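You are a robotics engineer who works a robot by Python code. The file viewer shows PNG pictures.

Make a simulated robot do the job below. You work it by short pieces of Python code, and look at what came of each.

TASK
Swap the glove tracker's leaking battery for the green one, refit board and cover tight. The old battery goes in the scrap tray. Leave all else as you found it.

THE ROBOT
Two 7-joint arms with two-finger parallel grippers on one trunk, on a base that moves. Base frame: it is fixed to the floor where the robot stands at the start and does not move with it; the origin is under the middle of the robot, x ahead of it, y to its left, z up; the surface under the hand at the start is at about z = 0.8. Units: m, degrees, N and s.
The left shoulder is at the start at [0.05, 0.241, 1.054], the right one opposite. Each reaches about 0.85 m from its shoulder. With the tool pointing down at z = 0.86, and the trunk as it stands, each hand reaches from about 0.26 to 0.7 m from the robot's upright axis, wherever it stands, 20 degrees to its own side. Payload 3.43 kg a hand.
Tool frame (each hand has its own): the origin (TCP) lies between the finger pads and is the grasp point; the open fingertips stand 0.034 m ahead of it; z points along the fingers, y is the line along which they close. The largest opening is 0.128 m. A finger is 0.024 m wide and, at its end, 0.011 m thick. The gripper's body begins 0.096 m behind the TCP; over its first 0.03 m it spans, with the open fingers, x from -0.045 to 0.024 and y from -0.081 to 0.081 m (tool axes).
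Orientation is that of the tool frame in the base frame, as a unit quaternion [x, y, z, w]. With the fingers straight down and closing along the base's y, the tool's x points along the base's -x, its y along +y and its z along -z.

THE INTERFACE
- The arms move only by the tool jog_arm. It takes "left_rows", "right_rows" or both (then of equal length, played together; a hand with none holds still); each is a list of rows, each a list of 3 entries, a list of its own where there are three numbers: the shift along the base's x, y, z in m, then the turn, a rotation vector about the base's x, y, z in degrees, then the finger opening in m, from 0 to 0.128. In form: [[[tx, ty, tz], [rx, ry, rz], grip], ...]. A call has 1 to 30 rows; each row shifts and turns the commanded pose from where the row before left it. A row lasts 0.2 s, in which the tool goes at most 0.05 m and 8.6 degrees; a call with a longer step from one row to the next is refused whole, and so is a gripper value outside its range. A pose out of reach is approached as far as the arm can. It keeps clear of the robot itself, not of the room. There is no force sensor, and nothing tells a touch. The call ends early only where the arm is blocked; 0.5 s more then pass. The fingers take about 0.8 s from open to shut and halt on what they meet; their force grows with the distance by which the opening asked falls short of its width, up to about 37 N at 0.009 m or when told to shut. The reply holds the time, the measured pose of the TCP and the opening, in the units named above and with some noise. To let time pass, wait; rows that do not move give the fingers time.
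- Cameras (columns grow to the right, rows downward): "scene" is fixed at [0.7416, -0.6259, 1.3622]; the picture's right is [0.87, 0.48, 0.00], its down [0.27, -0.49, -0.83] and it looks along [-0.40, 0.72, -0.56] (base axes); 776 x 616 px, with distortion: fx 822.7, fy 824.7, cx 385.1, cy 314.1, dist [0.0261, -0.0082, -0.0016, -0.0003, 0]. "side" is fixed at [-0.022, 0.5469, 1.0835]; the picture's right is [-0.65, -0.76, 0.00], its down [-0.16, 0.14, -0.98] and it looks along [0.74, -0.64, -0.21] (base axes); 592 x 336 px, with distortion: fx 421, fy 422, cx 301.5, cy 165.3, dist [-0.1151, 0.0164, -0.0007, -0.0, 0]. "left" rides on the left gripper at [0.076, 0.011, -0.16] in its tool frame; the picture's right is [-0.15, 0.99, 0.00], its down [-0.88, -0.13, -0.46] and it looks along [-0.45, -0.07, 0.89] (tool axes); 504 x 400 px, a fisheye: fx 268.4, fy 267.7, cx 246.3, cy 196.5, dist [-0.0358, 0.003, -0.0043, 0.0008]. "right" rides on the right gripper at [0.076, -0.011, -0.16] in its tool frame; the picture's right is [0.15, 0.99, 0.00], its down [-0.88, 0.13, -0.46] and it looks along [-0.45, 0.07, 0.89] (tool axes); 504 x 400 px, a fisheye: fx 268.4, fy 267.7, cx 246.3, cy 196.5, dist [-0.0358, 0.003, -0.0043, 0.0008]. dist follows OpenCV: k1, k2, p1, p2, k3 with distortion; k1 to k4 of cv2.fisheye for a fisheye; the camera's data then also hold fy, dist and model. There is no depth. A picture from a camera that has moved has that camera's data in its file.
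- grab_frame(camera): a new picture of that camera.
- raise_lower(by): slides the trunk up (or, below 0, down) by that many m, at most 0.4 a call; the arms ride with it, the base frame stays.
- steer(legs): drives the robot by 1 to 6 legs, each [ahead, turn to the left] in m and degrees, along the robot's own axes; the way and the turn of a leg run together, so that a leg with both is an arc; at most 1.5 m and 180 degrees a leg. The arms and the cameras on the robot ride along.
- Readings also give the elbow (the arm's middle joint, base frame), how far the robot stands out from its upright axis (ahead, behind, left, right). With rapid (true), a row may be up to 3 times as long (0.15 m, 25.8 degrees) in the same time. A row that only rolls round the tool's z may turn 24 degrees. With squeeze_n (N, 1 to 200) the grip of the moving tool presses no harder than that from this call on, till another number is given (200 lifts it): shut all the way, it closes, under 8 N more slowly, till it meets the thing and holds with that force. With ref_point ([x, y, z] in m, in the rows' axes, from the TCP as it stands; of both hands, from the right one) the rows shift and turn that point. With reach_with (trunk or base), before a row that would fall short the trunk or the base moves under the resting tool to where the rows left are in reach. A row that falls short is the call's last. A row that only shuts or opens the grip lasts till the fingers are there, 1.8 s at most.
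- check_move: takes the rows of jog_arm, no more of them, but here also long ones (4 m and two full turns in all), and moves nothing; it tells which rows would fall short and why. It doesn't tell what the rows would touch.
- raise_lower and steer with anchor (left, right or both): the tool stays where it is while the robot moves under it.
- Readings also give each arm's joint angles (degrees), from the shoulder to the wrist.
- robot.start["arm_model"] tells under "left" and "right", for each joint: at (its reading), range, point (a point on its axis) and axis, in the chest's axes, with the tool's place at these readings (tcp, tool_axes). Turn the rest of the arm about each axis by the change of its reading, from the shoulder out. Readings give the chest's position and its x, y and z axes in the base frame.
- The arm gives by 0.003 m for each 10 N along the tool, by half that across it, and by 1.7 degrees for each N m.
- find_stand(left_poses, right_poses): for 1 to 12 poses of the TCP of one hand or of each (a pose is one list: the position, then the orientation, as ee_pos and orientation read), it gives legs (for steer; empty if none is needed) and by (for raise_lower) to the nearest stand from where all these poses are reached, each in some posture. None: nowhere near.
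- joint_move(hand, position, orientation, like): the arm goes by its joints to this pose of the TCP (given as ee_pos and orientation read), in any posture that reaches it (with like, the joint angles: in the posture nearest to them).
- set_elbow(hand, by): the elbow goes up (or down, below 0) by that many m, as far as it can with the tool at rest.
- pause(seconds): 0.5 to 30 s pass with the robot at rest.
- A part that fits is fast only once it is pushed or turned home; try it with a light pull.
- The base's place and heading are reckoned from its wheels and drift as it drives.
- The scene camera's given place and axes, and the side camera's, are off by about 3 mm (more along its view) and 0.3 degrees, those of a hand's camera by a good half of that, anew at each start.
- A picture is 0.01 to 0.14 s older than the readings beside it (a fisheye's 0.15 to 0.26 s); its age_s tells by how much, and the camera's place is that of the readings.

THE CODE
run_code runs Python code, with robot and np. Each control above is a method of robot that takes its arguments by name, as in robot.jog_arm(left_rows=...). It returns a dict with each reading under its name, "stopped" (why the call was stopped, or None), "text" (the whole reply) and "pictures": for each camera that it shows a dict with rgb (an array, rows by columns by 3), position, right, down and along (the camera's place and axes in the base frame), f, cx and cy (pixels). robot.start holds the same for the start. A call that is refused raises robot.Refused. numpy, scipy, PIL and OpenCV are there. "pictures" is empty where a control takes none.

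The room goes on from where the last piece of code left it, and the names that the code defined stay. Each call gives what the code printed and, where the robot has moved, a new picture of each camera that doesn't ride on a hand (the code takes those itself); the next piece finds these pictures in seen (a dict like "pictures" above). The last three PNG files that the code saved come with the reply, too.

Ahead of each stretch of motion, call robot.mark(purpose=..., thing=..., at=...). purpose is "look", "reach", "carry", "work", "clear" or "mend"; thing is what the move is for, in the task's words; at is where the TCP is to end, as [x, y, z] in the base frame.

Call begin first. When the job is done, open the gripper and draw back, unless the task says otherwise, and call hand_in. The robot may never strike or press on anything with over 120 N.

Request:
begin()

```text
The code runs in /workdir/runs/start0.
time: 0.0
left_ee_pos: [0.5, 0.0954, 0.9816]
left_orientation: [-0.001, 1.0, 0.0, 0.0]
left_width: 0.128
left_joint angles: [104.6, 20.8, -81.6, 77.7, -79.1, 105.9, -120.4]
left_elbow: [0.3371, 0.3332, 1.1316]
right_ee_pos: [0.3371, -0.2818, 1.0134]
right_orientation: [0.0, 1.0, 0.0, -0.001]
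right_width: 0.1281
right_joint angles: [-6.7, 133.8, 27.3, 117.7, -44.1, 83.1, -141.6]
right_elbow: [0.0944, -0.4597, 1.2712]
trunk travel left (down, up): [-0.225, 0.176]
robot x, y, heading: [0.0044, -0.0019, -0.1]
stands out: [0.546, 0.28, 0.399, 0.533]
chest position: [0.0004, 0.0007, 1.0539]
chest axes: [[1.0, 0.0, 0.0], [0.0, 1.0, 0.0], [0.0, 0.0, 1.0]]
at 0 s; pictures: scene, side
```

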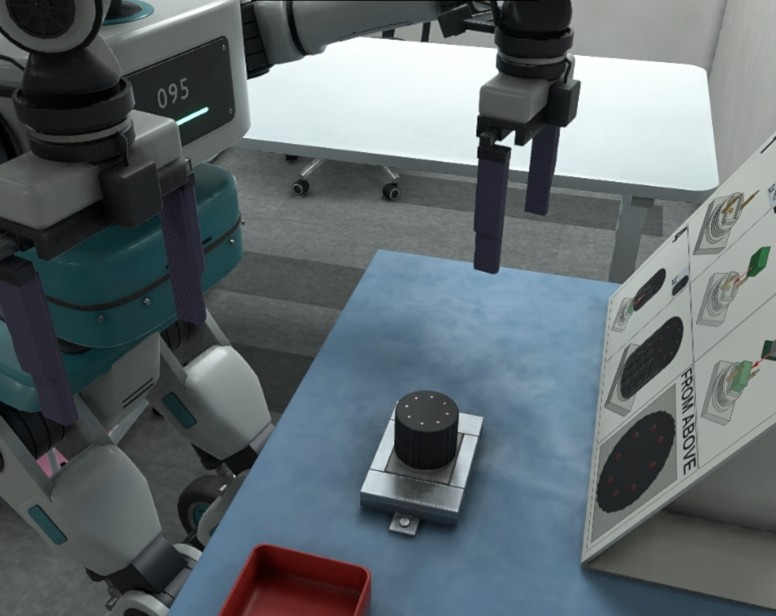

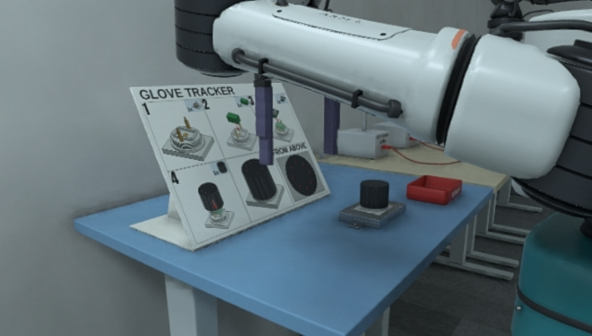

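```python
from PIL import Image
import cv2
print(robot.start.keys())
print(robot.start['text'])
print(robot.start['arm_model'])
P={}
for c in ['scene','side','left','right']:
    r=robot.grab_frame(camera=c)
    print(r.keys())
    p=r['pictures'][c]; P[c]=p
    print({k:v for k,v in p.items() if k!='rgb'})
def save(p,name,s=2,box=None):
    im=p['rgb'] if isinstance(p,dict) else p
    if box: im=im[box[1]:box[3],box[0]:box[2]]
    Image.fromarray(cv2.resize(im,None,fx=s,fy=s,interpolation=cv2.INTER_CUBIC)).save(name)
save(P['left'],'l.png');save(P['right'],'r.png');save(P['side'],'s.png',5,(120,70,350,260))
```

```text
dict_keys(['stopped', 'text', 'time', 'left_ee_pos', 'left_orientation', 'left_width', 'left_joint angles', 'left_elbow', 'right_ee_pos', 'right_orientation', 'right_width', 'right_joint angles', 'right_elbow', 'trunk travel left (down, up)', 'robot x, y, heading', 'stands out', 'chest position', 'chest axes', 'pictures', 'arm_model'])
time: 0.0
left_ee_pos: [0.5, 0.0954, 0.9816]
left_orientation: [-0.001, 1.0, 0.0, 0.0]
left_width: 0.128
left_joint angles: [104.6, 20.8, -81.6, 77.7, -79.1, 105.9, -120.4]
left_elbow: [0.3371, 0.3332, 1.1316]
right_ee_pos: [0.3371, -0.2818, 1.0134]
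right_orientation: [0.0, 1.0, 0.0, -0.001]
right_width: 0.1281
right_joint angles: [-6.7, 133.8, 27.3, 117.7, -44.1, 83.1, -141.6]
right_elbow: [0.0944, -0.4597, 1.2712]
trunk travel left (down, up): [-0.225, 0.176]
robot x, y, heading: [0.0044, -0.0019, -0.1]
stands out: [0.546, 0.28, 0.399, 0.533]
chest position: [0.0004, 0.0007, 1.0539]
chest axes: [[1.0, 0.0, 0.0], [0.0, 1.0, 0.0], [0.0, 0.0, 1.0]]
{'left': {'at': [104.59, 20.8, -81.6, 77.75, -79.14, 105.92, -120.44], 'range': [[-66.0, 170.0], [-23.0, 147.0], [-147.0, 147.0], [2.0, 144.0], [-164.0, 164.0], [-115.0, 115.0], [-172.0, 172.0]], 'point': [[0.05, 0.1768, 0.0], [0.05, 0.2412, 0.0], [0.1341, 0.2742, 0.0219], [0.3365, 0.3328, 0.0776], [0.3998, 0.2641, 0.1076], [0.4994, 0.0951, 0.1636], [0.4994, 0.0951, 0.1086]], 'axis': [[0.0, -1.0, 0.0], [-0.2519, 0.0, 0.9677], [-0.9047, -0.3552, -0.2355], [0.2994, -0.1365, -0.9443], [-0.4883, 0.8284, -0.2746], [0.8615, 0.5078, 0.0001], [-0.0003, 0.0001, 1.0]], 'slides': [False, False, False, False, False, False, False], 'tcp': [0.4994, 0.0951, -0.0724], 'tool_axes': [[-1.0, -0.0014, -0.0003], [-0.0014, 1.0, -0.0001], [0.0003, -0.0001, -1.0]]}, 'right': {'at': [-6.7, 133.77, 27.26, 117.7, -44.14, 83.07, -141.6], 'range': [[-66.0, 170.0], [-23.0, 147.0], [-147.0, 147.0], [2.0, 144.0], [-164.0, 164.0], [-115.0, 115.0], [-172.0, 172.0]], 'point': [[0.05, -0.1767, 0.0], [0.05, -0.2411, 0.0], [0.0575, -0.3083, 0.0639], [0.0934, -0.4587, 0.2175], [0.1782, -0.4093, 0.2202], [0.3369, -0.2836, 0.1957], [0.337, -0.2837, 0.1407]], 'axis': [[0.0, -1.0, 0.0], [-0.9932, 0.0, 0.1166], [0.0807, -0.7221, 0.6871], [-0.3801, 0.615, 0.6909], [0.7784, 0.6162, -0.1203], [-0.6208, 0.784, -0.0006], [0.0006, -0.0003, -1.0]], 'slides': [False, False, False, False, False, False, False], 'tcp': [0.3371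, -0.2837, -0.0403], 'tool_axes': [[-1.0, 0.0005, -0.0006], [0.0005, 1.0, -0.0003], [0.0006, -0.0003, -1.0]]}}
dict_keys(['stopped', 'text', 'taken', 'pictures'])
{'position': array([ 0.7416, -0.6259,  1.3622]), 'right': array([0.8747, 0.4847, 0.    ]), 'down': array([ 0.273 , -0.4927, -0.8263]), 'along': array([-0.4005,  0.7227, -0.5633]), 'f': 822.7, 'cx': 385.1, 'cy': 314.1, 'fy': 824.7, 'dist': array([ 0.0261, -0.0082, -0.0016, -0.0003,  0.    ]), 'model': 'radial', 'age_s': 0.114}
dict_keys(['stopped', 'text', 'taken', 'pictures'])
{'position': array([-0.022 ,  0.5469,  1.0835]), 'right': array([-0.6538, -0.7567,  0.    ]), 'down': array([-0.159 ,  0.1374, -0.9777]), 'along': array([ 0.7398, -0.6392, -0.2101]), 'f': 421.0, 'cx': 301.5, 'cy': 165.3, 'fy': 422.0, 'dist': array([-0.1151,  0.0164, -0.0007, -0.    ,  0.    ]), 'model': 'radial', 'age_s': 0.081}
dict_keys(['stopped', 'text', 'taken', 'pictures'])
{'position': array([0.4248, 0.1064, 1.1404]), 'right': array([ 0.1443,  0.9895, -0.0011]), 'down': array([ 0.8807, -0.128 ,  0.4562]), 'along': array([ 0.4512, -0.0668, -0.8899]), 'f': 268.4, 'cx': 246.3, 'cy': 196.5, 'fy': 267.7, 'dist': array([-0.0358,  0.003 , -0.0043,  0.0008]), 'model': 'fisheye', 'age_s': 0.218}
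dict_keys(['stopped', 'text', 'taken', 'pictures'])
{'position': array([ 0.2618, -0.2955,  1.1727]), 'right': array([-1.454e-01,  9.894e-01, -4.000e-04]), 'down': array([0.8805, 0.1296, 0.456 ]), 'along': array([ 0.4513,  0.0659, -0.89  ]), 'f': 268.4, 'cx': 246.3, 'cy': 196.5, 'fy': 267.7, 'dist': array([-0.0358,  0.003 , -0.0043,  0.0008]), 'model': 'fisheye', 'age_s': 0.231}
at 0 s; pictures: l.png, r.png, s.png
```

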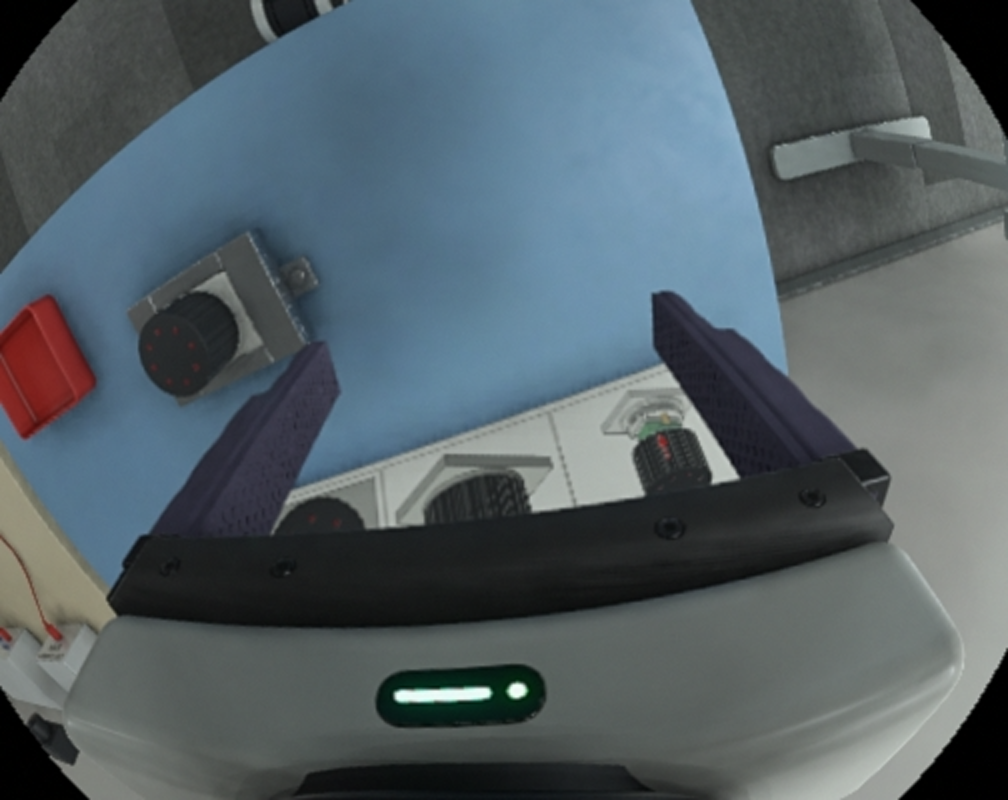

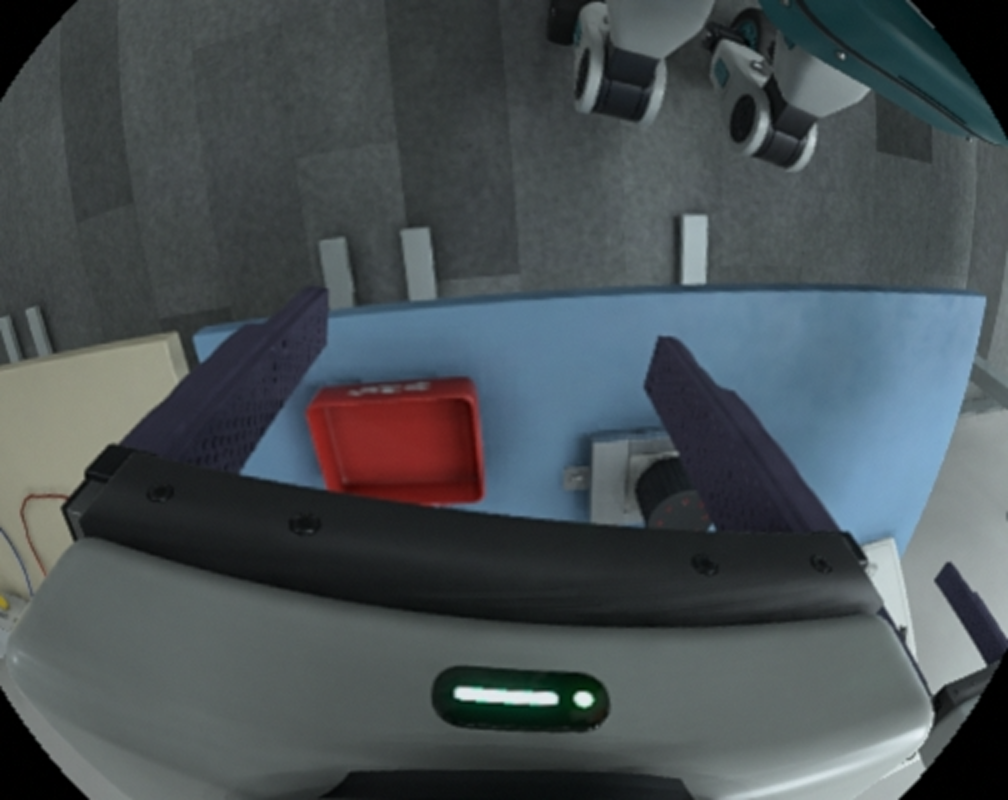

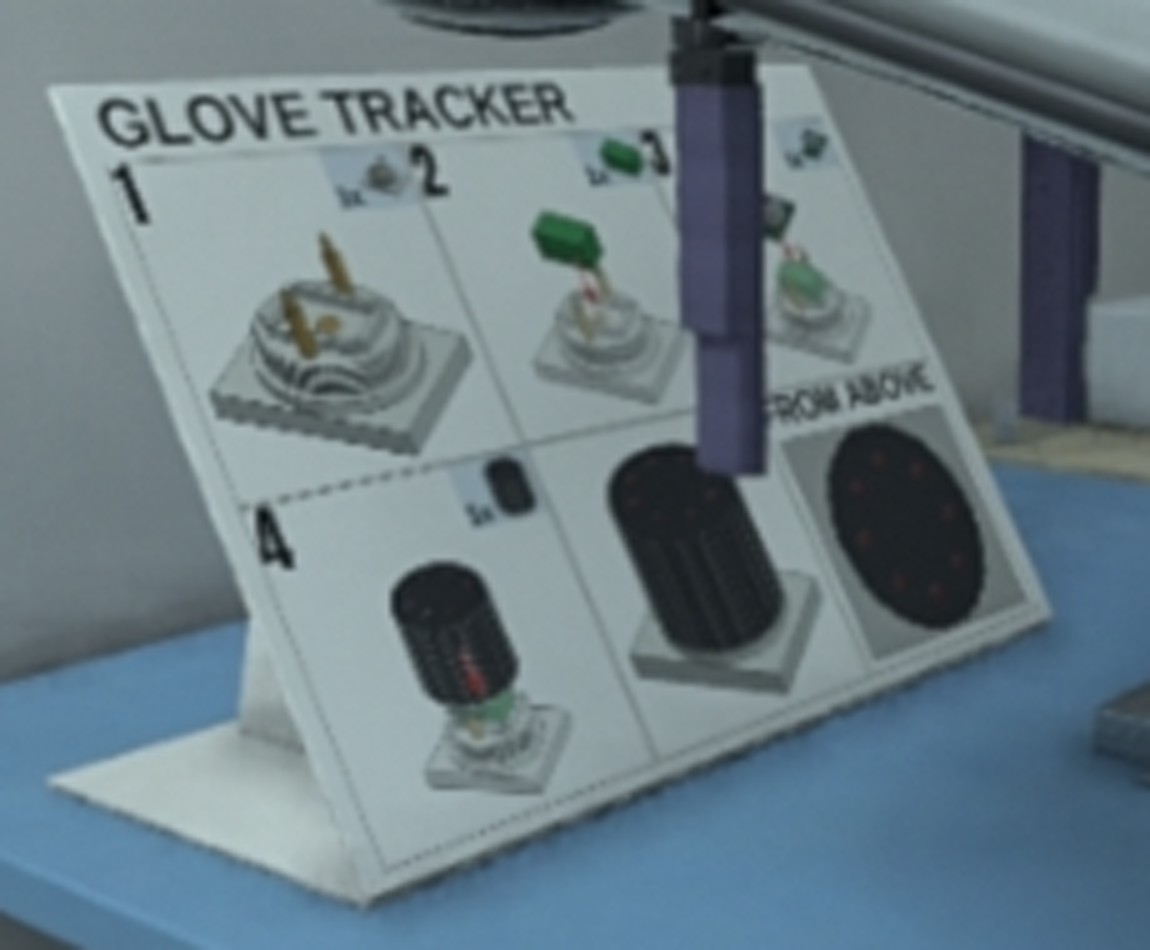

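```python
def grab(c,n=1):
    ps=[robot.grab_frame(camera=c)['pictures'][c] for i in range(n)]
    p=dict(ps[-1]); p['rgb']=np.mean([q['rgb'].astype(float) for q in ps],0).round().astype(np.uint8)
    for k in ['position','right','down','along']: p[k]=np.mean([q[k] for q in ps],0)
    return p
for c in P: P[c]=grab(c,6)
save(P['scene'],'a.png',4,(560,130,776,560));save(P['scene'],'b.png',5,(330,370,510,550));save(P['side'],'s.png',5,(300,100,530,260))
```

```text
at 0 s; pictures: a.png, b.png, s.png
```

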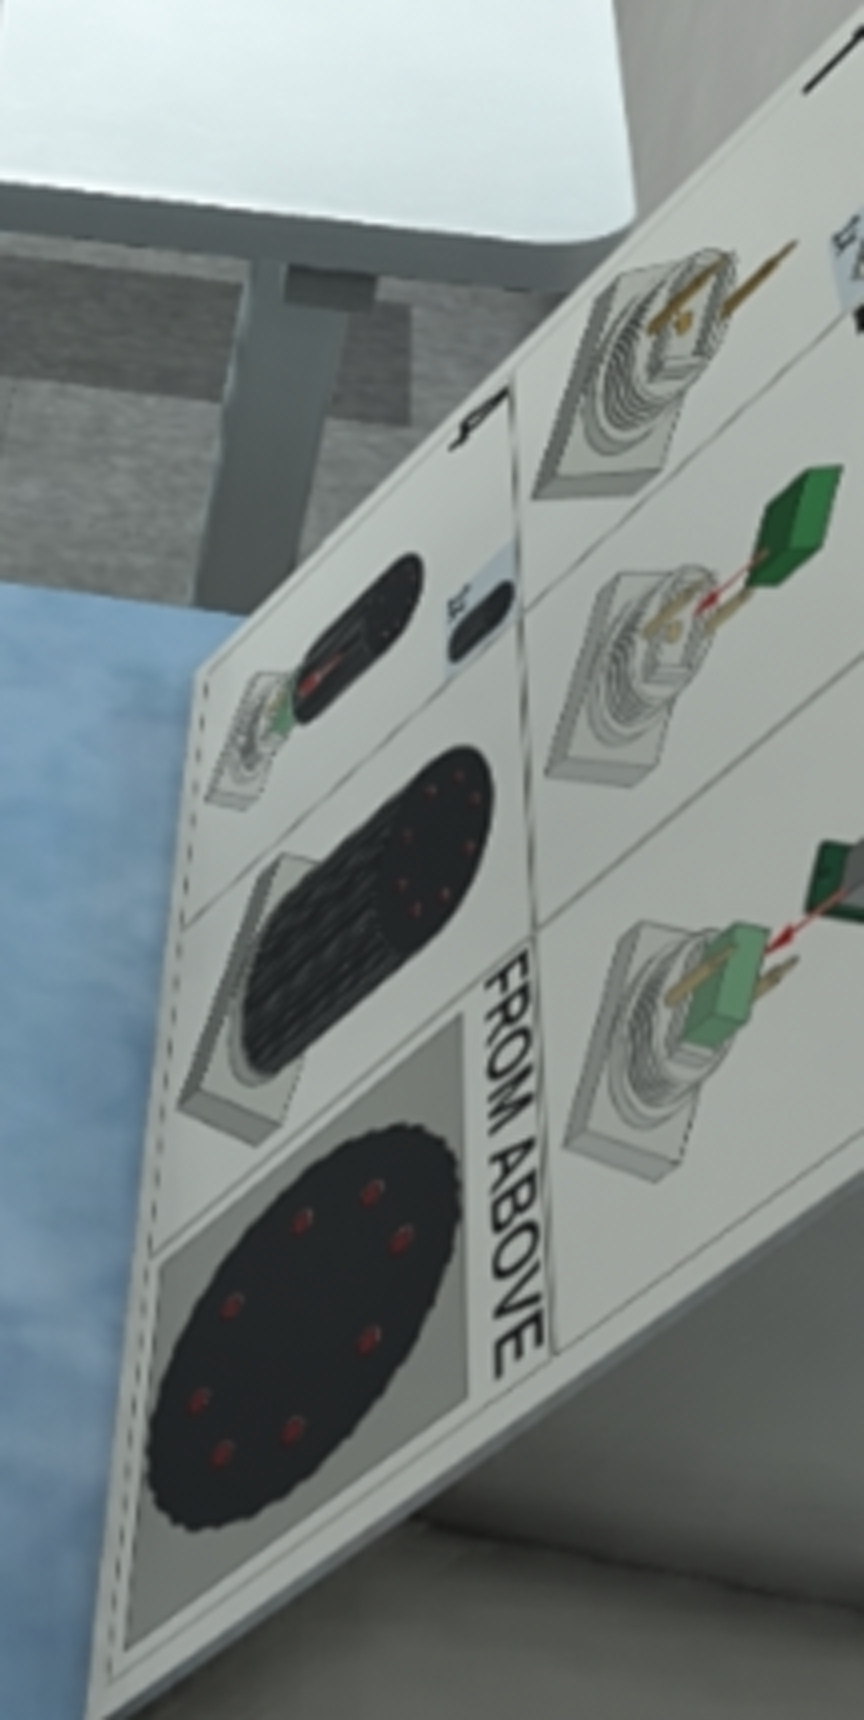

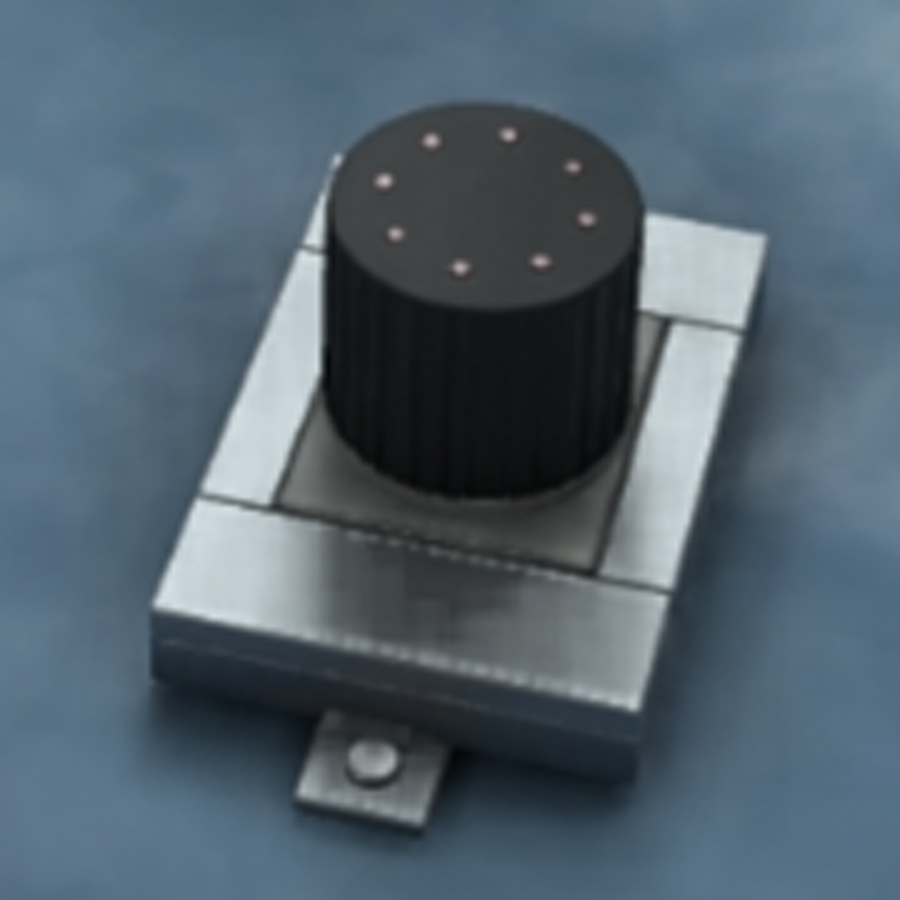

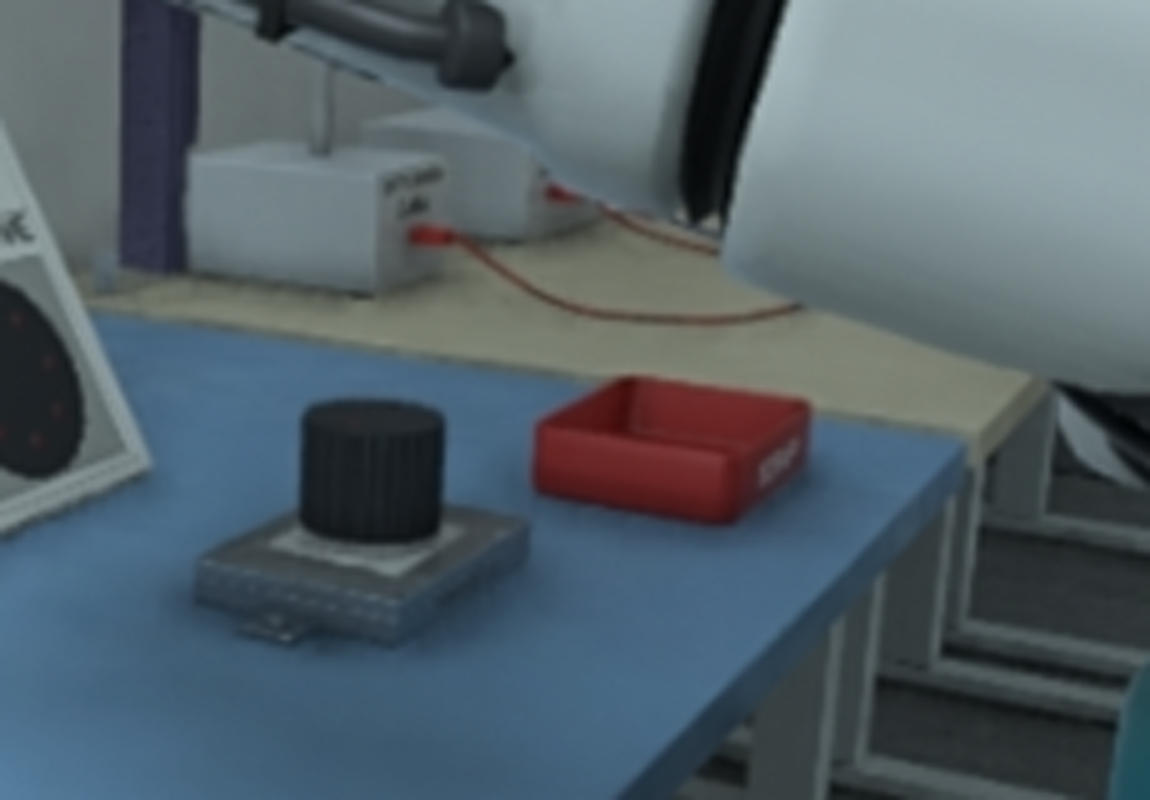

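```python
from scipy.spatial.transform import Rotation as Rot
def KK(p): return np.array([[p['f'],0,p['cx']],[0,p['fy'],p['cy']],[0,0,1.]])
def RR(p): return np.array([p['right'],p['down'],p['along']])
def ray(p,u,v):
    pt=np.array([[[u,v]]],float)
    if p['model']=='fisheye': n=cv2.fisheye.undistortPoints(pt,KK(p),np.array(p['dist'],float))[0,0]
    else: n=cv2.undistortPoints(pt,KK(p),np.array(p['dist'],float))[0,0]
    d=RR(p).T@np.array([n[0],n[1],1.]); return d/np.linalg.norm(d)
def proj(p,X):
    X=np.atleast_2d(np.array(X,float)); c=(X-p['position'])@RR(p).T
    if p['model']=='fisheye':
        r=np.hypot(c[:,0],c[:,1])+1e-12; th=np.arctan2(r,c[:,2]); k=p['dist']
        td=th*(1+k[0]*th**2+k[1]*th**4+k[2]*th**6+k[3]*th**8)
        return np.c_[p['f']*td*c[:,0]/r+p['cx'],p['fy']*td*c[:,1]/r+p['cy']]
    x=c[:,0]/c[:,2];y=c[:,1]/c[:,2];r2=x*x+y*y;k=p['dist']
    g=1+k[0]*r2+k[1]*r2**2+k[4]*r2**3
    xd=x*g+2*k[2]*x*y+k[3]*(r2+2*x*x); yd=y*g+k[2]*(r2+2*y*y)+2*k[3]*x*y
    return np.c_[p['f']*xd+p['cx'],p['fy']*yd+p['cy']]
def onz(p,u,v,z):
    d=ray(p,u,v); return p['position']+d*(z-p['position'][2])/d[2]
def tri(obs):
    A=np.zeros((3,3));b=np.zeros(3)
    for p,u,v in obs:
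        d=ray(p,u,v);M=np.eye(3)-np.outer(d,d);A+=M;b+=M@p['position']
    X=np.linalg.solve(A,b)
    return X,[np.round(proj(p,X)[0]-[u,v],1) for p,u,v in obs]
np.set_printoptions(precision=4,suppress=True,linewidth=150)
def un(x,y,s,box=(0,0)): return ((x+.5)/s-.5+box[0],(y+.5)/s-.5+box[1])
print('cap top',tri([(P['scene'],*un(486,201,5,(330,370))),(P['side'],*un(373,412,5,(300,100))),(P['left'],*un(172,353,2))]))
print('table corner',tri([(P['scene'],378,250),(P['right'],*un(984,296,2))]))
print('bolt',tri([(P['scene'],*un(372,760,5,(330,370))),(P['right'],*un(577,478,2))]))
def ortho(p,z,x0,x1,y0,y1,res):
    # picture: up = +x, left=+y
    xs=np.arange(x1,x0,-res);ys=np.arange(y1,y0,-res)
    X,Y=np.meshgrid(xs,ys,indexing='ij');pts=np.c_[X.ravel(),Y.ravel(),np.full(X.size,z)]
    uv=proj(p,pts).astype(np.float32)
    return cv2.remap(p['rgb'],uv[:,0].reshape(X.shape),uv[:,1].reshape(X.shape),cv2.INTER_CUBIC)
ims=[ortho(P[c],0.8,0.2,1.0,-0.8,0.4,0.002) for c in ['scene','side','left','right']]
Image.fromarray(np.vstack([np.hstack(ims[:2]),np.hstack(ims[2:])])).save('o.png')
save(P['side'],'s.png',2.5);save(P['scene'],'a.png',2)
```

```text
cap top (array([ 0.5035, -0.1085,  0.8709]), [array([ 5.2, -0.6]), array([2.2, 0.2]), array([ 0.2, -0.5])])
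table corner (array([0.2608, 0.222 , 0.8034]), [array([ 0.1, -0.2]), array([-0.1, -0.1])])
bolt (array([ 0.517 , -0.1862,  0.8066]), [array([ 0.1, -0.1]), array([-0.1, -0.1])])
at 0 s; pictures: o.png, s.png, a.png
```

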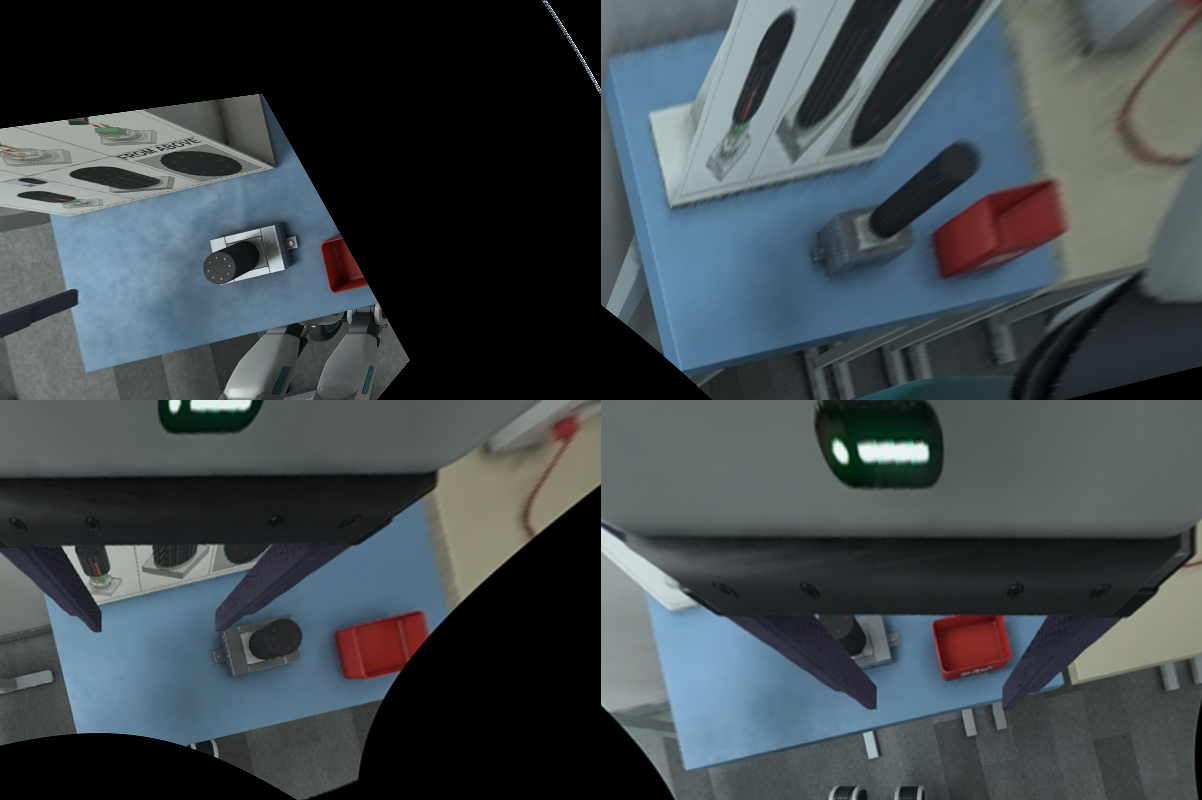

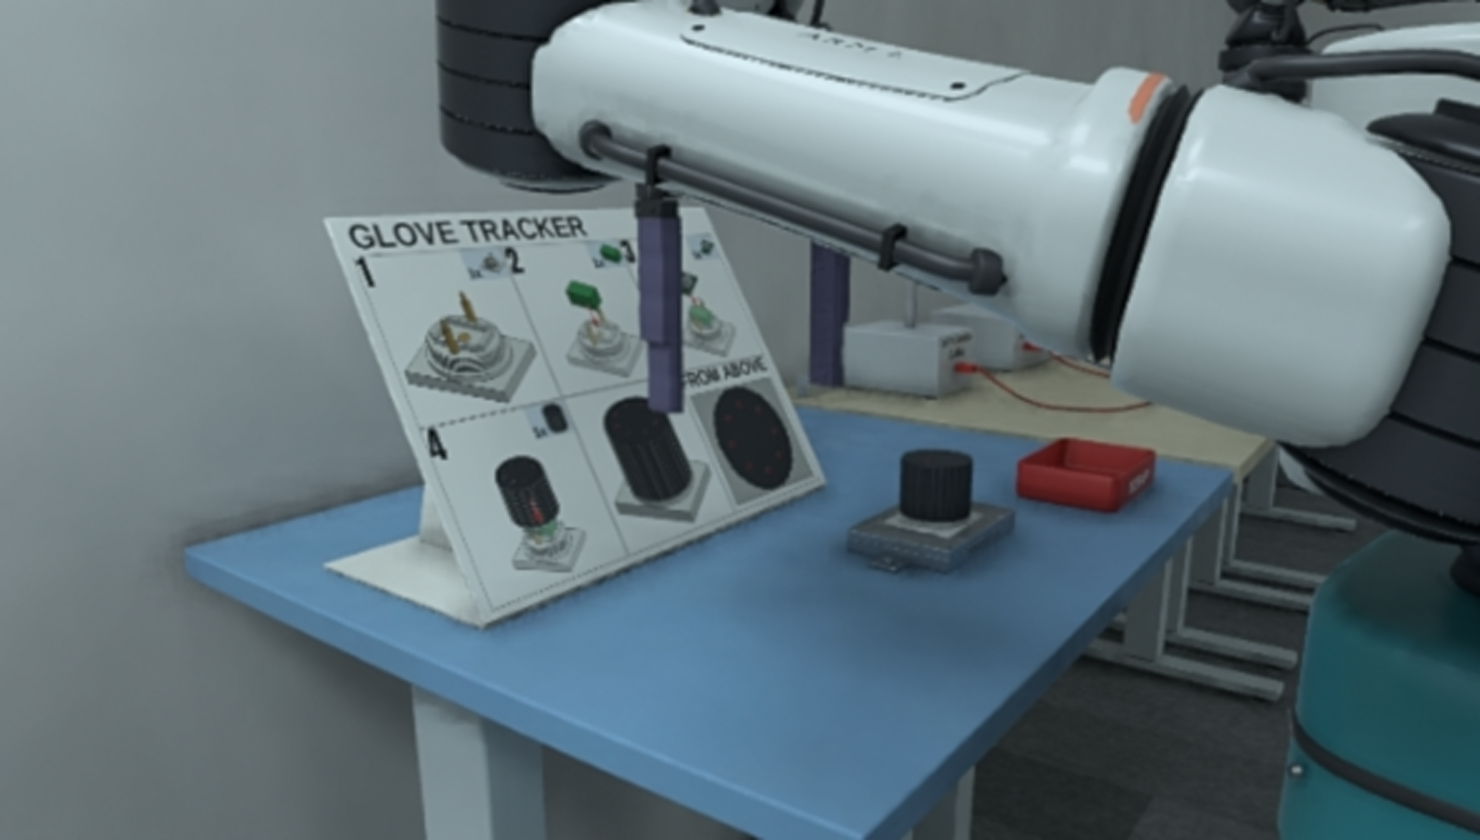

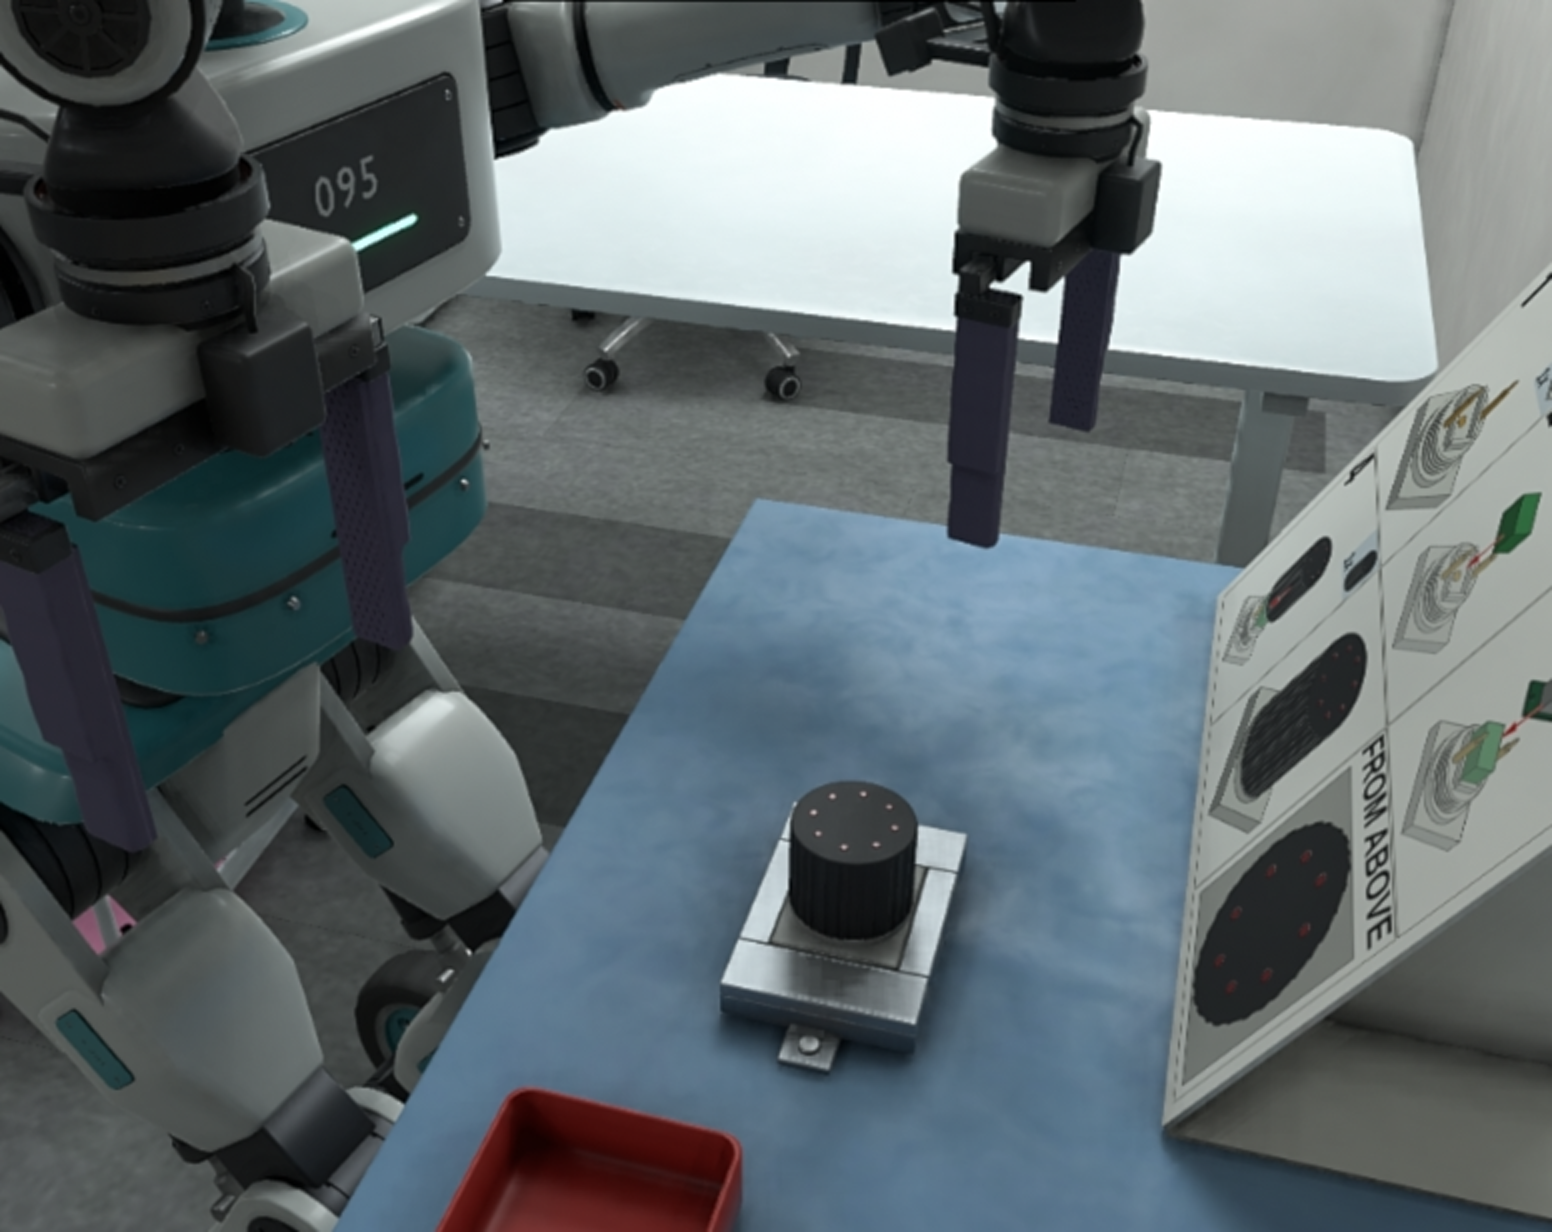

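```python
B=(330,370);S=(300,100)
for nm,obs in {
 'fix far-left(+x,+y)':[(P['scene'],*un(768,236,5,B)),(P['side'],*un(196,566,5,S))],
 'fix near-right(-x,-y)':[(P['scene'],*un(152,606,5,B)),(P['side'],*un(529,520,5,S)),(P['right'],*un(592,443,2)),(P['left'],*un(128,313,2))],
 'fix (+x,-y)':[(P['scene'],*un(641,710,5,B)),(P['left'],*un(180,403,2))],
 'fix (-x,+y)':[(P['scene'],*un(336,156,5,B)),(P['side'],*un(400,603,5,S)),(P['left'],*un(248,233,2))],
 'card br':[(P['scene'],*un(1164,1130,2)),(P['side'],*un(826,485,2.5))],
 'card bl':[(P['scene'],*un(1219,597,2)),(P['side'],*un(484,626,2.5))]}.items(): print(nm,tri(obs))
# card rectification
bl=np.array([0.587,0.263,0.803]);br=np.array([0.667,-0.148,0.803])
bl=onz(P['side'],*un(484,626,2.5),0.803);br=onz(P['side'],*un(826,485,2.5),0.803);print(bl,br)
src=np.float32([un(326,217,2.5),un(705,208,2.5),un(826,485,2.5),un(484,626,2.5)])
H=cv2.getPerspectiveTransform(src,np.float32([[0,0],[1200,0],[1200,900],[0,900]]))
Image.fromarray(cv2.warpPerspective(P['side']['rgb'],H,(1200,900),flags=cv2.INTER_CUBIC)).save('card1.png')
Bx=(560,130)
src=np.float32([un(513,372,4,Bx),un(556,1355,4,Bx),un(108,1685,4,Bx),un(208,680,4,Bx)])
H=cv2.getPerspectiveTransform(src,np.float32([[20,520],[1420,520],[1420,990],[20,990]]))
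Image.fromarray(cv2.warpPerspective(P['scene']['rgb'],H,(1440,1000),flags=cv2.INTER_CUBIC)).save('card2.png')
print(robot.check_move(left_rows=[[[0.003,-0.203,-0.05],[0,0,-60],0.09],[[0,0,-0.063],[0,0,0],0.09]]+[[[0,0,0],[0,0,20],0.05]]*18)['text'])
```

```text
fix far-left(+x,+y) (array([ 0.5287, -0.0316,  0.815 ]), [array([ 3.7, -1.3]), array([1.8, 0.7])])
fix near-right(-x,-y) (array([ 0.4766, -0.1829,  0.8172]), [array([6., 3.]), array([ 2. , -0.4]), array([0.9, 1.3]), array([-0.6, -2.2])])
fix (+x,-y) (array([ 0.5592, -0.1624,  0.8185]), [array([2.3, 0.1]), array([-0.8, -1. ])])
fix (-x,+y) (array([ 0.4465, -0.0574,  0.818 ]), [array([5.5, 1.2]), array([ 2. , -0.7]), array([ 0.1, -2.1])])
card br (array([ 0.6696, -0.1474,  0.8016]), [array([ 5.1, -2. ]), array([1.7, 0.8])])
card bl (array([0.5717, 0.2633, 0.8028]), [array([ 2.7, -2.2]), array([2. , 1.7])])
[0.5796 0.2629 0.803 ] [ 0.6738 -0.1457  0.803 ]
left hand would fall short: row 1, 2, 20 (row 1: joint 7 at its end (1 is at the shoulder); short by 0.02 m and 6.0 degrees; another posture of the arm reaches the last pose; with reach_with the robot looks for a place from which the rows are in reach)
at 0 s; pictures: scene, side, card1.png, card2.png
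```

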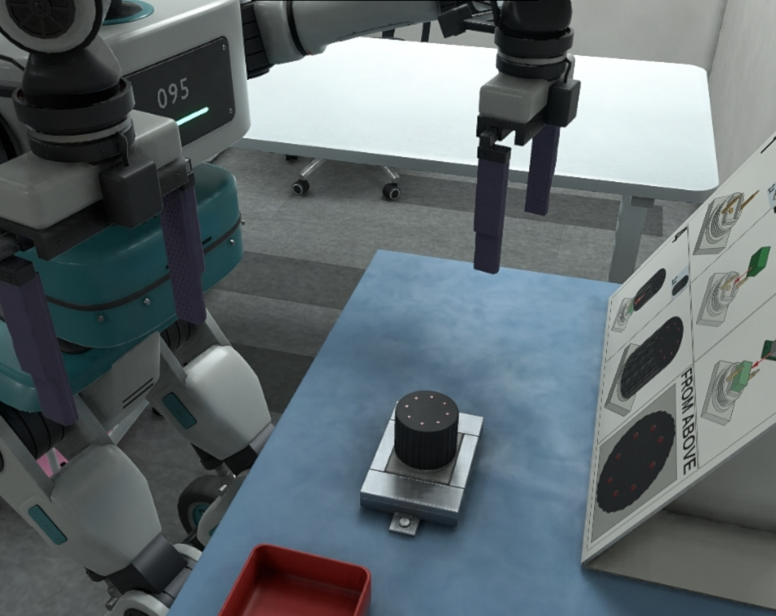

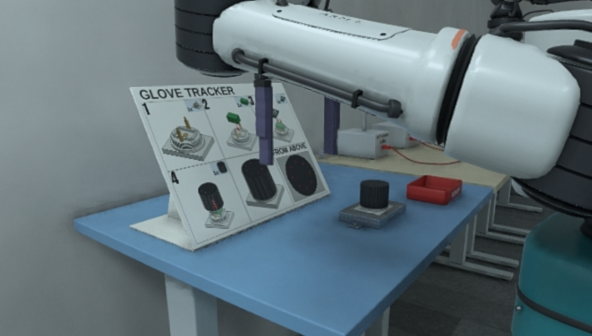

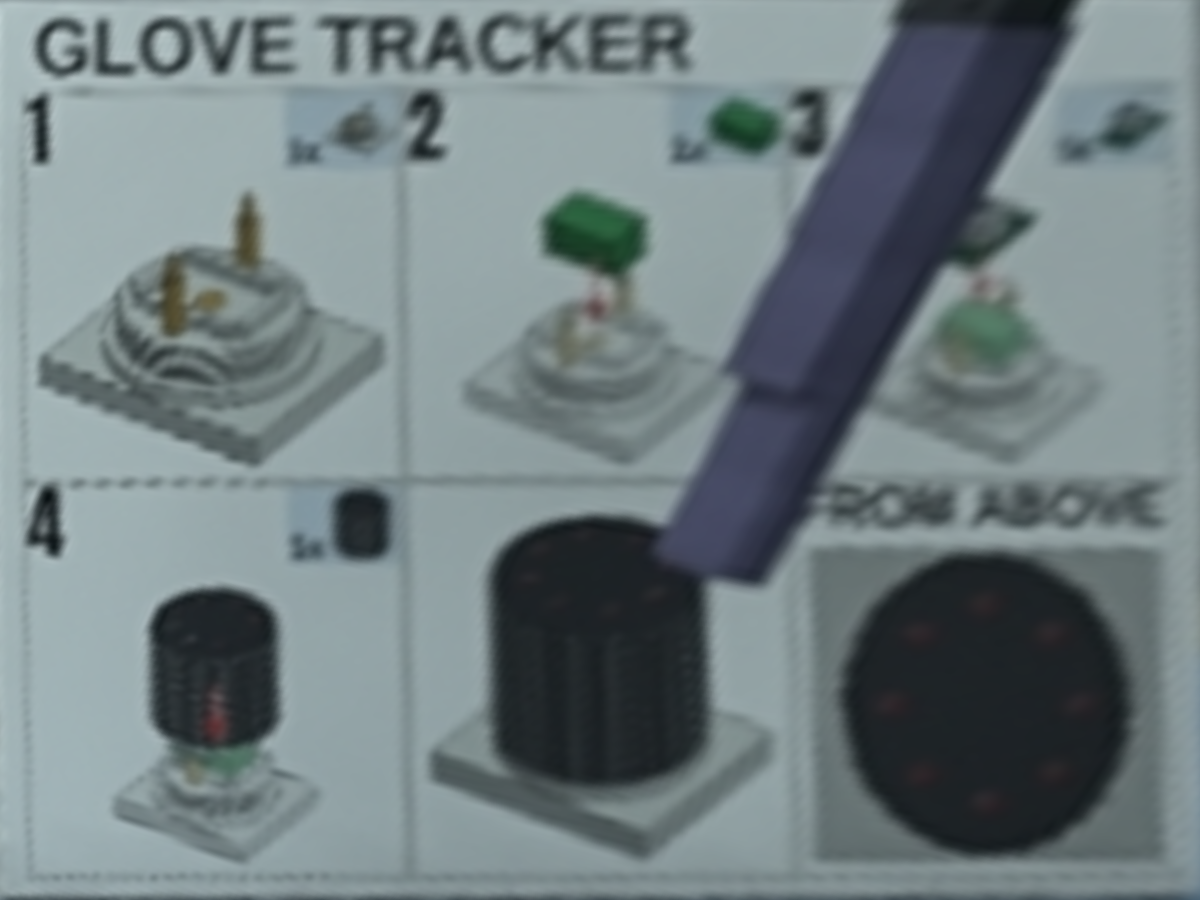

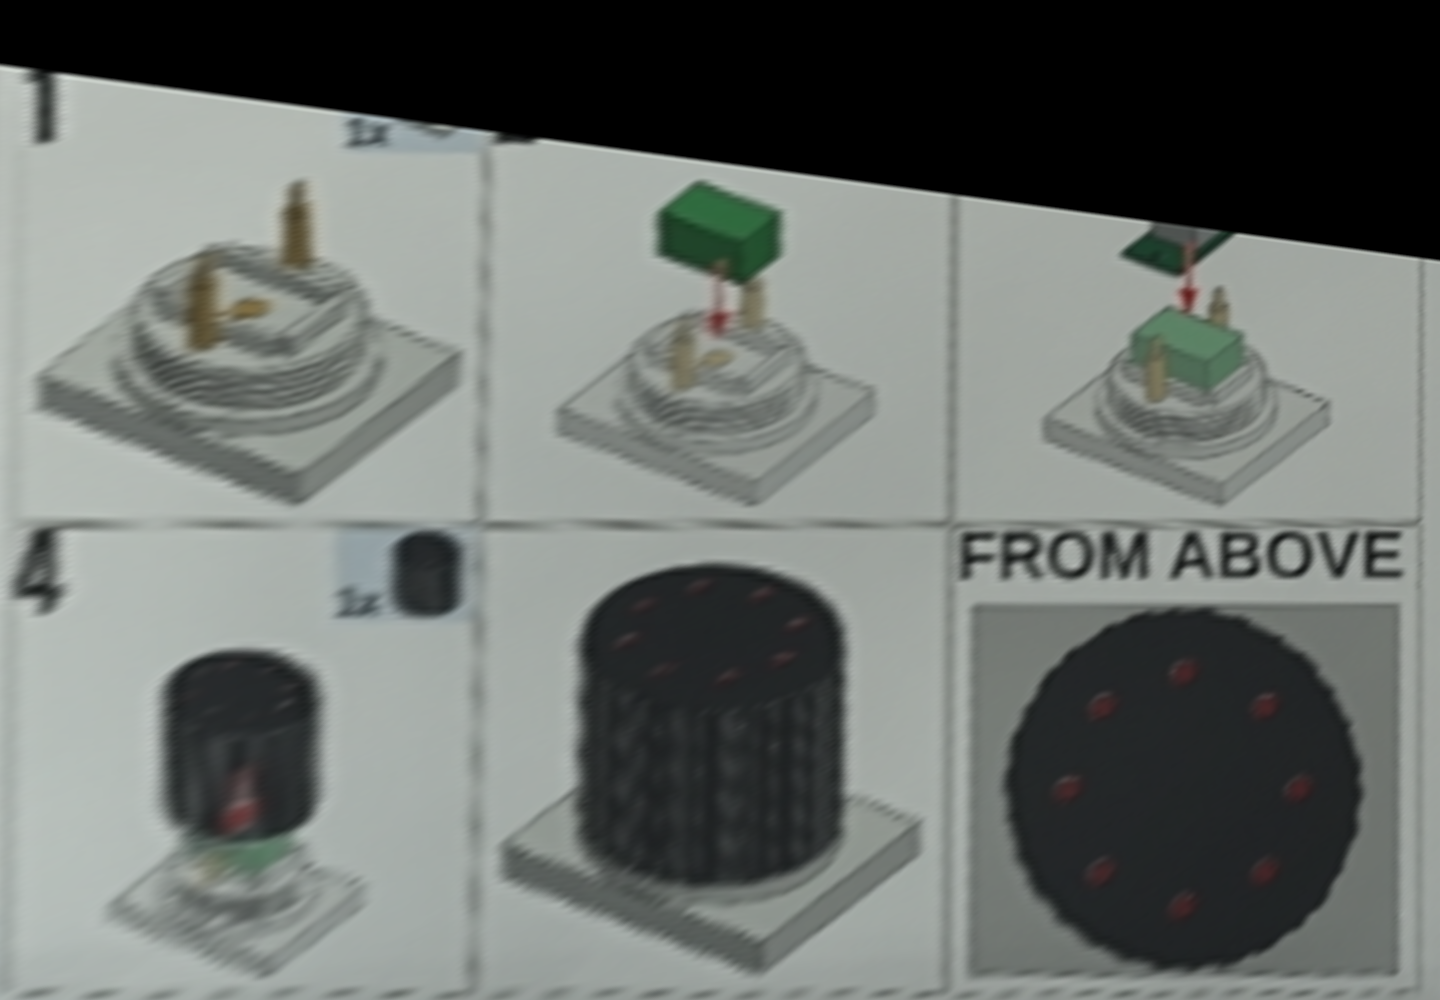

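```python
R0=Rot.from_quat([0,1,0,0])
def Ry(yaw): return Rot.from_euler('z',yaw,degrees=True)*R0
st=robot.start
CMD={h:dict(p=np.array(st[h+'_ee_pos']),yaw=0.,g=0.128) for h in ['left','right']}
LAST=st
def yaw_of(q):
    M=Rot.from_quat(q).as_matrix(); return np.degrees(np.arctan2(-M[1,0],-M[0,0])), np.degrees(np.arccos(-M[2,2].clip(-1,1)))
def mkrows(h,wps,v=0.035,w=8.0,n=None):
    # wps: list of (pos,yaw,grip); eased along the whole polyline
    c=CMD[h]; pts=[np.r_[c['p'],c['yaw'],c['g']]]+[np.r_[p,y,g] for p,y,g in wps]
    pts=np.array(pts); d=np.diff(pts,axis=0)
    L=np.maximum(np.maximum(np.linalg.norm(d[:,:3],axis=1)/v,abs(d[:,3])/w),1e-3); s=np.r_[0,np.cumsum(L)]
    N=n or int(np.ceil(s[-1]))+(1 if s[-1]>2 else 0)
    wt=np.ones(N)
    if N>2: wt[0]=wt[-1]=0.5
    t=np.r_[0,np.cumsum(wt)]/wt.sum()*s[-1]
    Q=np.array([np.interp(t,s,pts[:,i]) for i in range(5)]).T
    D=np.diff(Q,axis=0)
    rows=[[[float(a) for a in D[i,:3]],[0,0,float(D[i,3])],float(np.clip(Q[i+1,4],0,0.128))] for i in range(N)]
    return rows
def show(r,hs=('left','right')):
    print('t',r['time'],'stopped',r['stopped'],'chest',r['chest position'])
    for h in hs:
        print(' ',h,r[h+'_ee_pos'],'yaw/tilt',np.round(yaw_of(r[h+'_orientation']),2),'w',r[h+'_width'],'cmd',CMD[h]['p'],round(CMD[h]['yaw'],1),'j',r[h+'_joint angles'])
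def play(left=None,right=None,**kw):
    global LAST
    rows={h:list(x) for h,x in (('left',left),('right',right)) if x}
    N=max(len(x) for x in rows.values())
    for h in rows: rows[h]+=[[[0,0,0],[0,0,0],rows[h][-1][2]]]*(N-len(rows[h]))
    for i in range(0,N,30):
        r=robot.jog_arm(**{h+'_rows':x[i:i+30] for h,x in rows.items()},**kw); LAST=r
        for h,x in rows.items():
            CMD[h]['p']=CMD[h]['p']+np.sum([a[0] for a in x[i:i+30]],0); CMD[h]['yaw']+=sum(a[1][2] for a in x[i:i+30]); CMD[h]['g']=x[i:i+30][-1][2]
        if r['stopped']: print('STOPPED',r['text']); break
    show(r,tuple(rows)); return r
def go(h,wps,v=0.035,w=8.0,n=None,**kw): return play(**{h:mkrows(h,wps,v,w,n)},**kw)
V={}
def snap(name,c,n=5):
    p=grab(c,n); p['tcp']={h:(np.array(LAST[h+'_ee_pos']),np.array(LAST[h+'_orientation'])) for h in ['left','right']}; p['cam']=c; V[name]=p; return p
for c in P: P[c]['cam']=c; V[c+'0']=P[c]
for y0 in (-45,-40,-35):
    print(y0,robot.check_move(left_rows=[[[0.003,-0.203,-0.05],[0,0,y0],0.09],[[0,0,-0.063],[0,0,0],0.09]]+[[[0,0,0],[0,0,20],0.05]]*18)['text'])
robot.mark(purpose='reach',thing='cover',at=[0.503,-0.108,0.868])
r=go('left',[([0.502,-0.075,0.965],-22,0.105)])
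print(r['text'])
p=snap('L1','left');save(p,'l.png',2.5)
```

```text
-45 left hand would fall short: row 20 (row 20: the arm would meet the robot's body; short by 0.0 m and 20.0 degrees; another posture of the arm reaches the last pose; with reach_with the robot looks for a place from which the rows are in reach)
-40 left hand would fall short: row 19, 20 (row 19: the arm would meet the robot's body; short by 0.0 m and 5.0 degrees; another posture of the arm reaches the last pose; with reach_with the robot looks for a place from which the rows are in reach)
-35 left hand would fall short: row 19, 20 (row 19: the arm would meet the robot's body; short by 0.0 m and 11.0 degrees; another posture of the arm reaches the last pose; with reach_with the robot looks for a place from which the rows are in reach)
t 1.7 stopped None chest [-0.001, 0.0007, 1.0548]
  left [0.5019, -0.0753, 0.9654] yaw/tilt [-22.26   0.34] w 0.1049 cmd [ 0.502 -0.075  0.965] -22.0 j [105.1, -9.6, -84.3, 49.2, -80.3, 102.1, -141.6]
time: 1.7
left_ee_pos: [0.5019, -0.0753, 0.9654]
left_orientation: [0.193, 0.981, 0.0, -0.003]
left_width: 0.1049
left_joint angles: [105.1, -9.6, -84.3, 49.2, -80.3, 102.1, -141.6]
left_elbow: [0.3407, 0.1682, 1.1323]
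right_ee_pos: [0.3371, -0.2818, 1.0134]
right_orientation: [0.0, 1.0, 0.0, -0.001]
right_width: 0.1281
right_joint angles: [-6.8, 133.8, 27.2, 117.8, -44.2, 83.0, -141.5]
right_elbow: [0.0956, -0.4604, 1.2719]
left joints allow a turn about the tool's z of: [30.0, -320.0]
trunk travel left (down, up): [-0.225, 0.176]
robot x, y, heading: [0.0044, -0.0019, -0.1]
stands out: [0.55, 0.28, 0.299, 0.533]
chest position: [-0.001, 0.0007, 1.0548]
chest axes: [[1.0, 0.0, 0.0], [0.0, 1.0, 0.0001], [0.0, -0.0001, 1.0]]
at 2 s; pictures: scene, side, l.png
```

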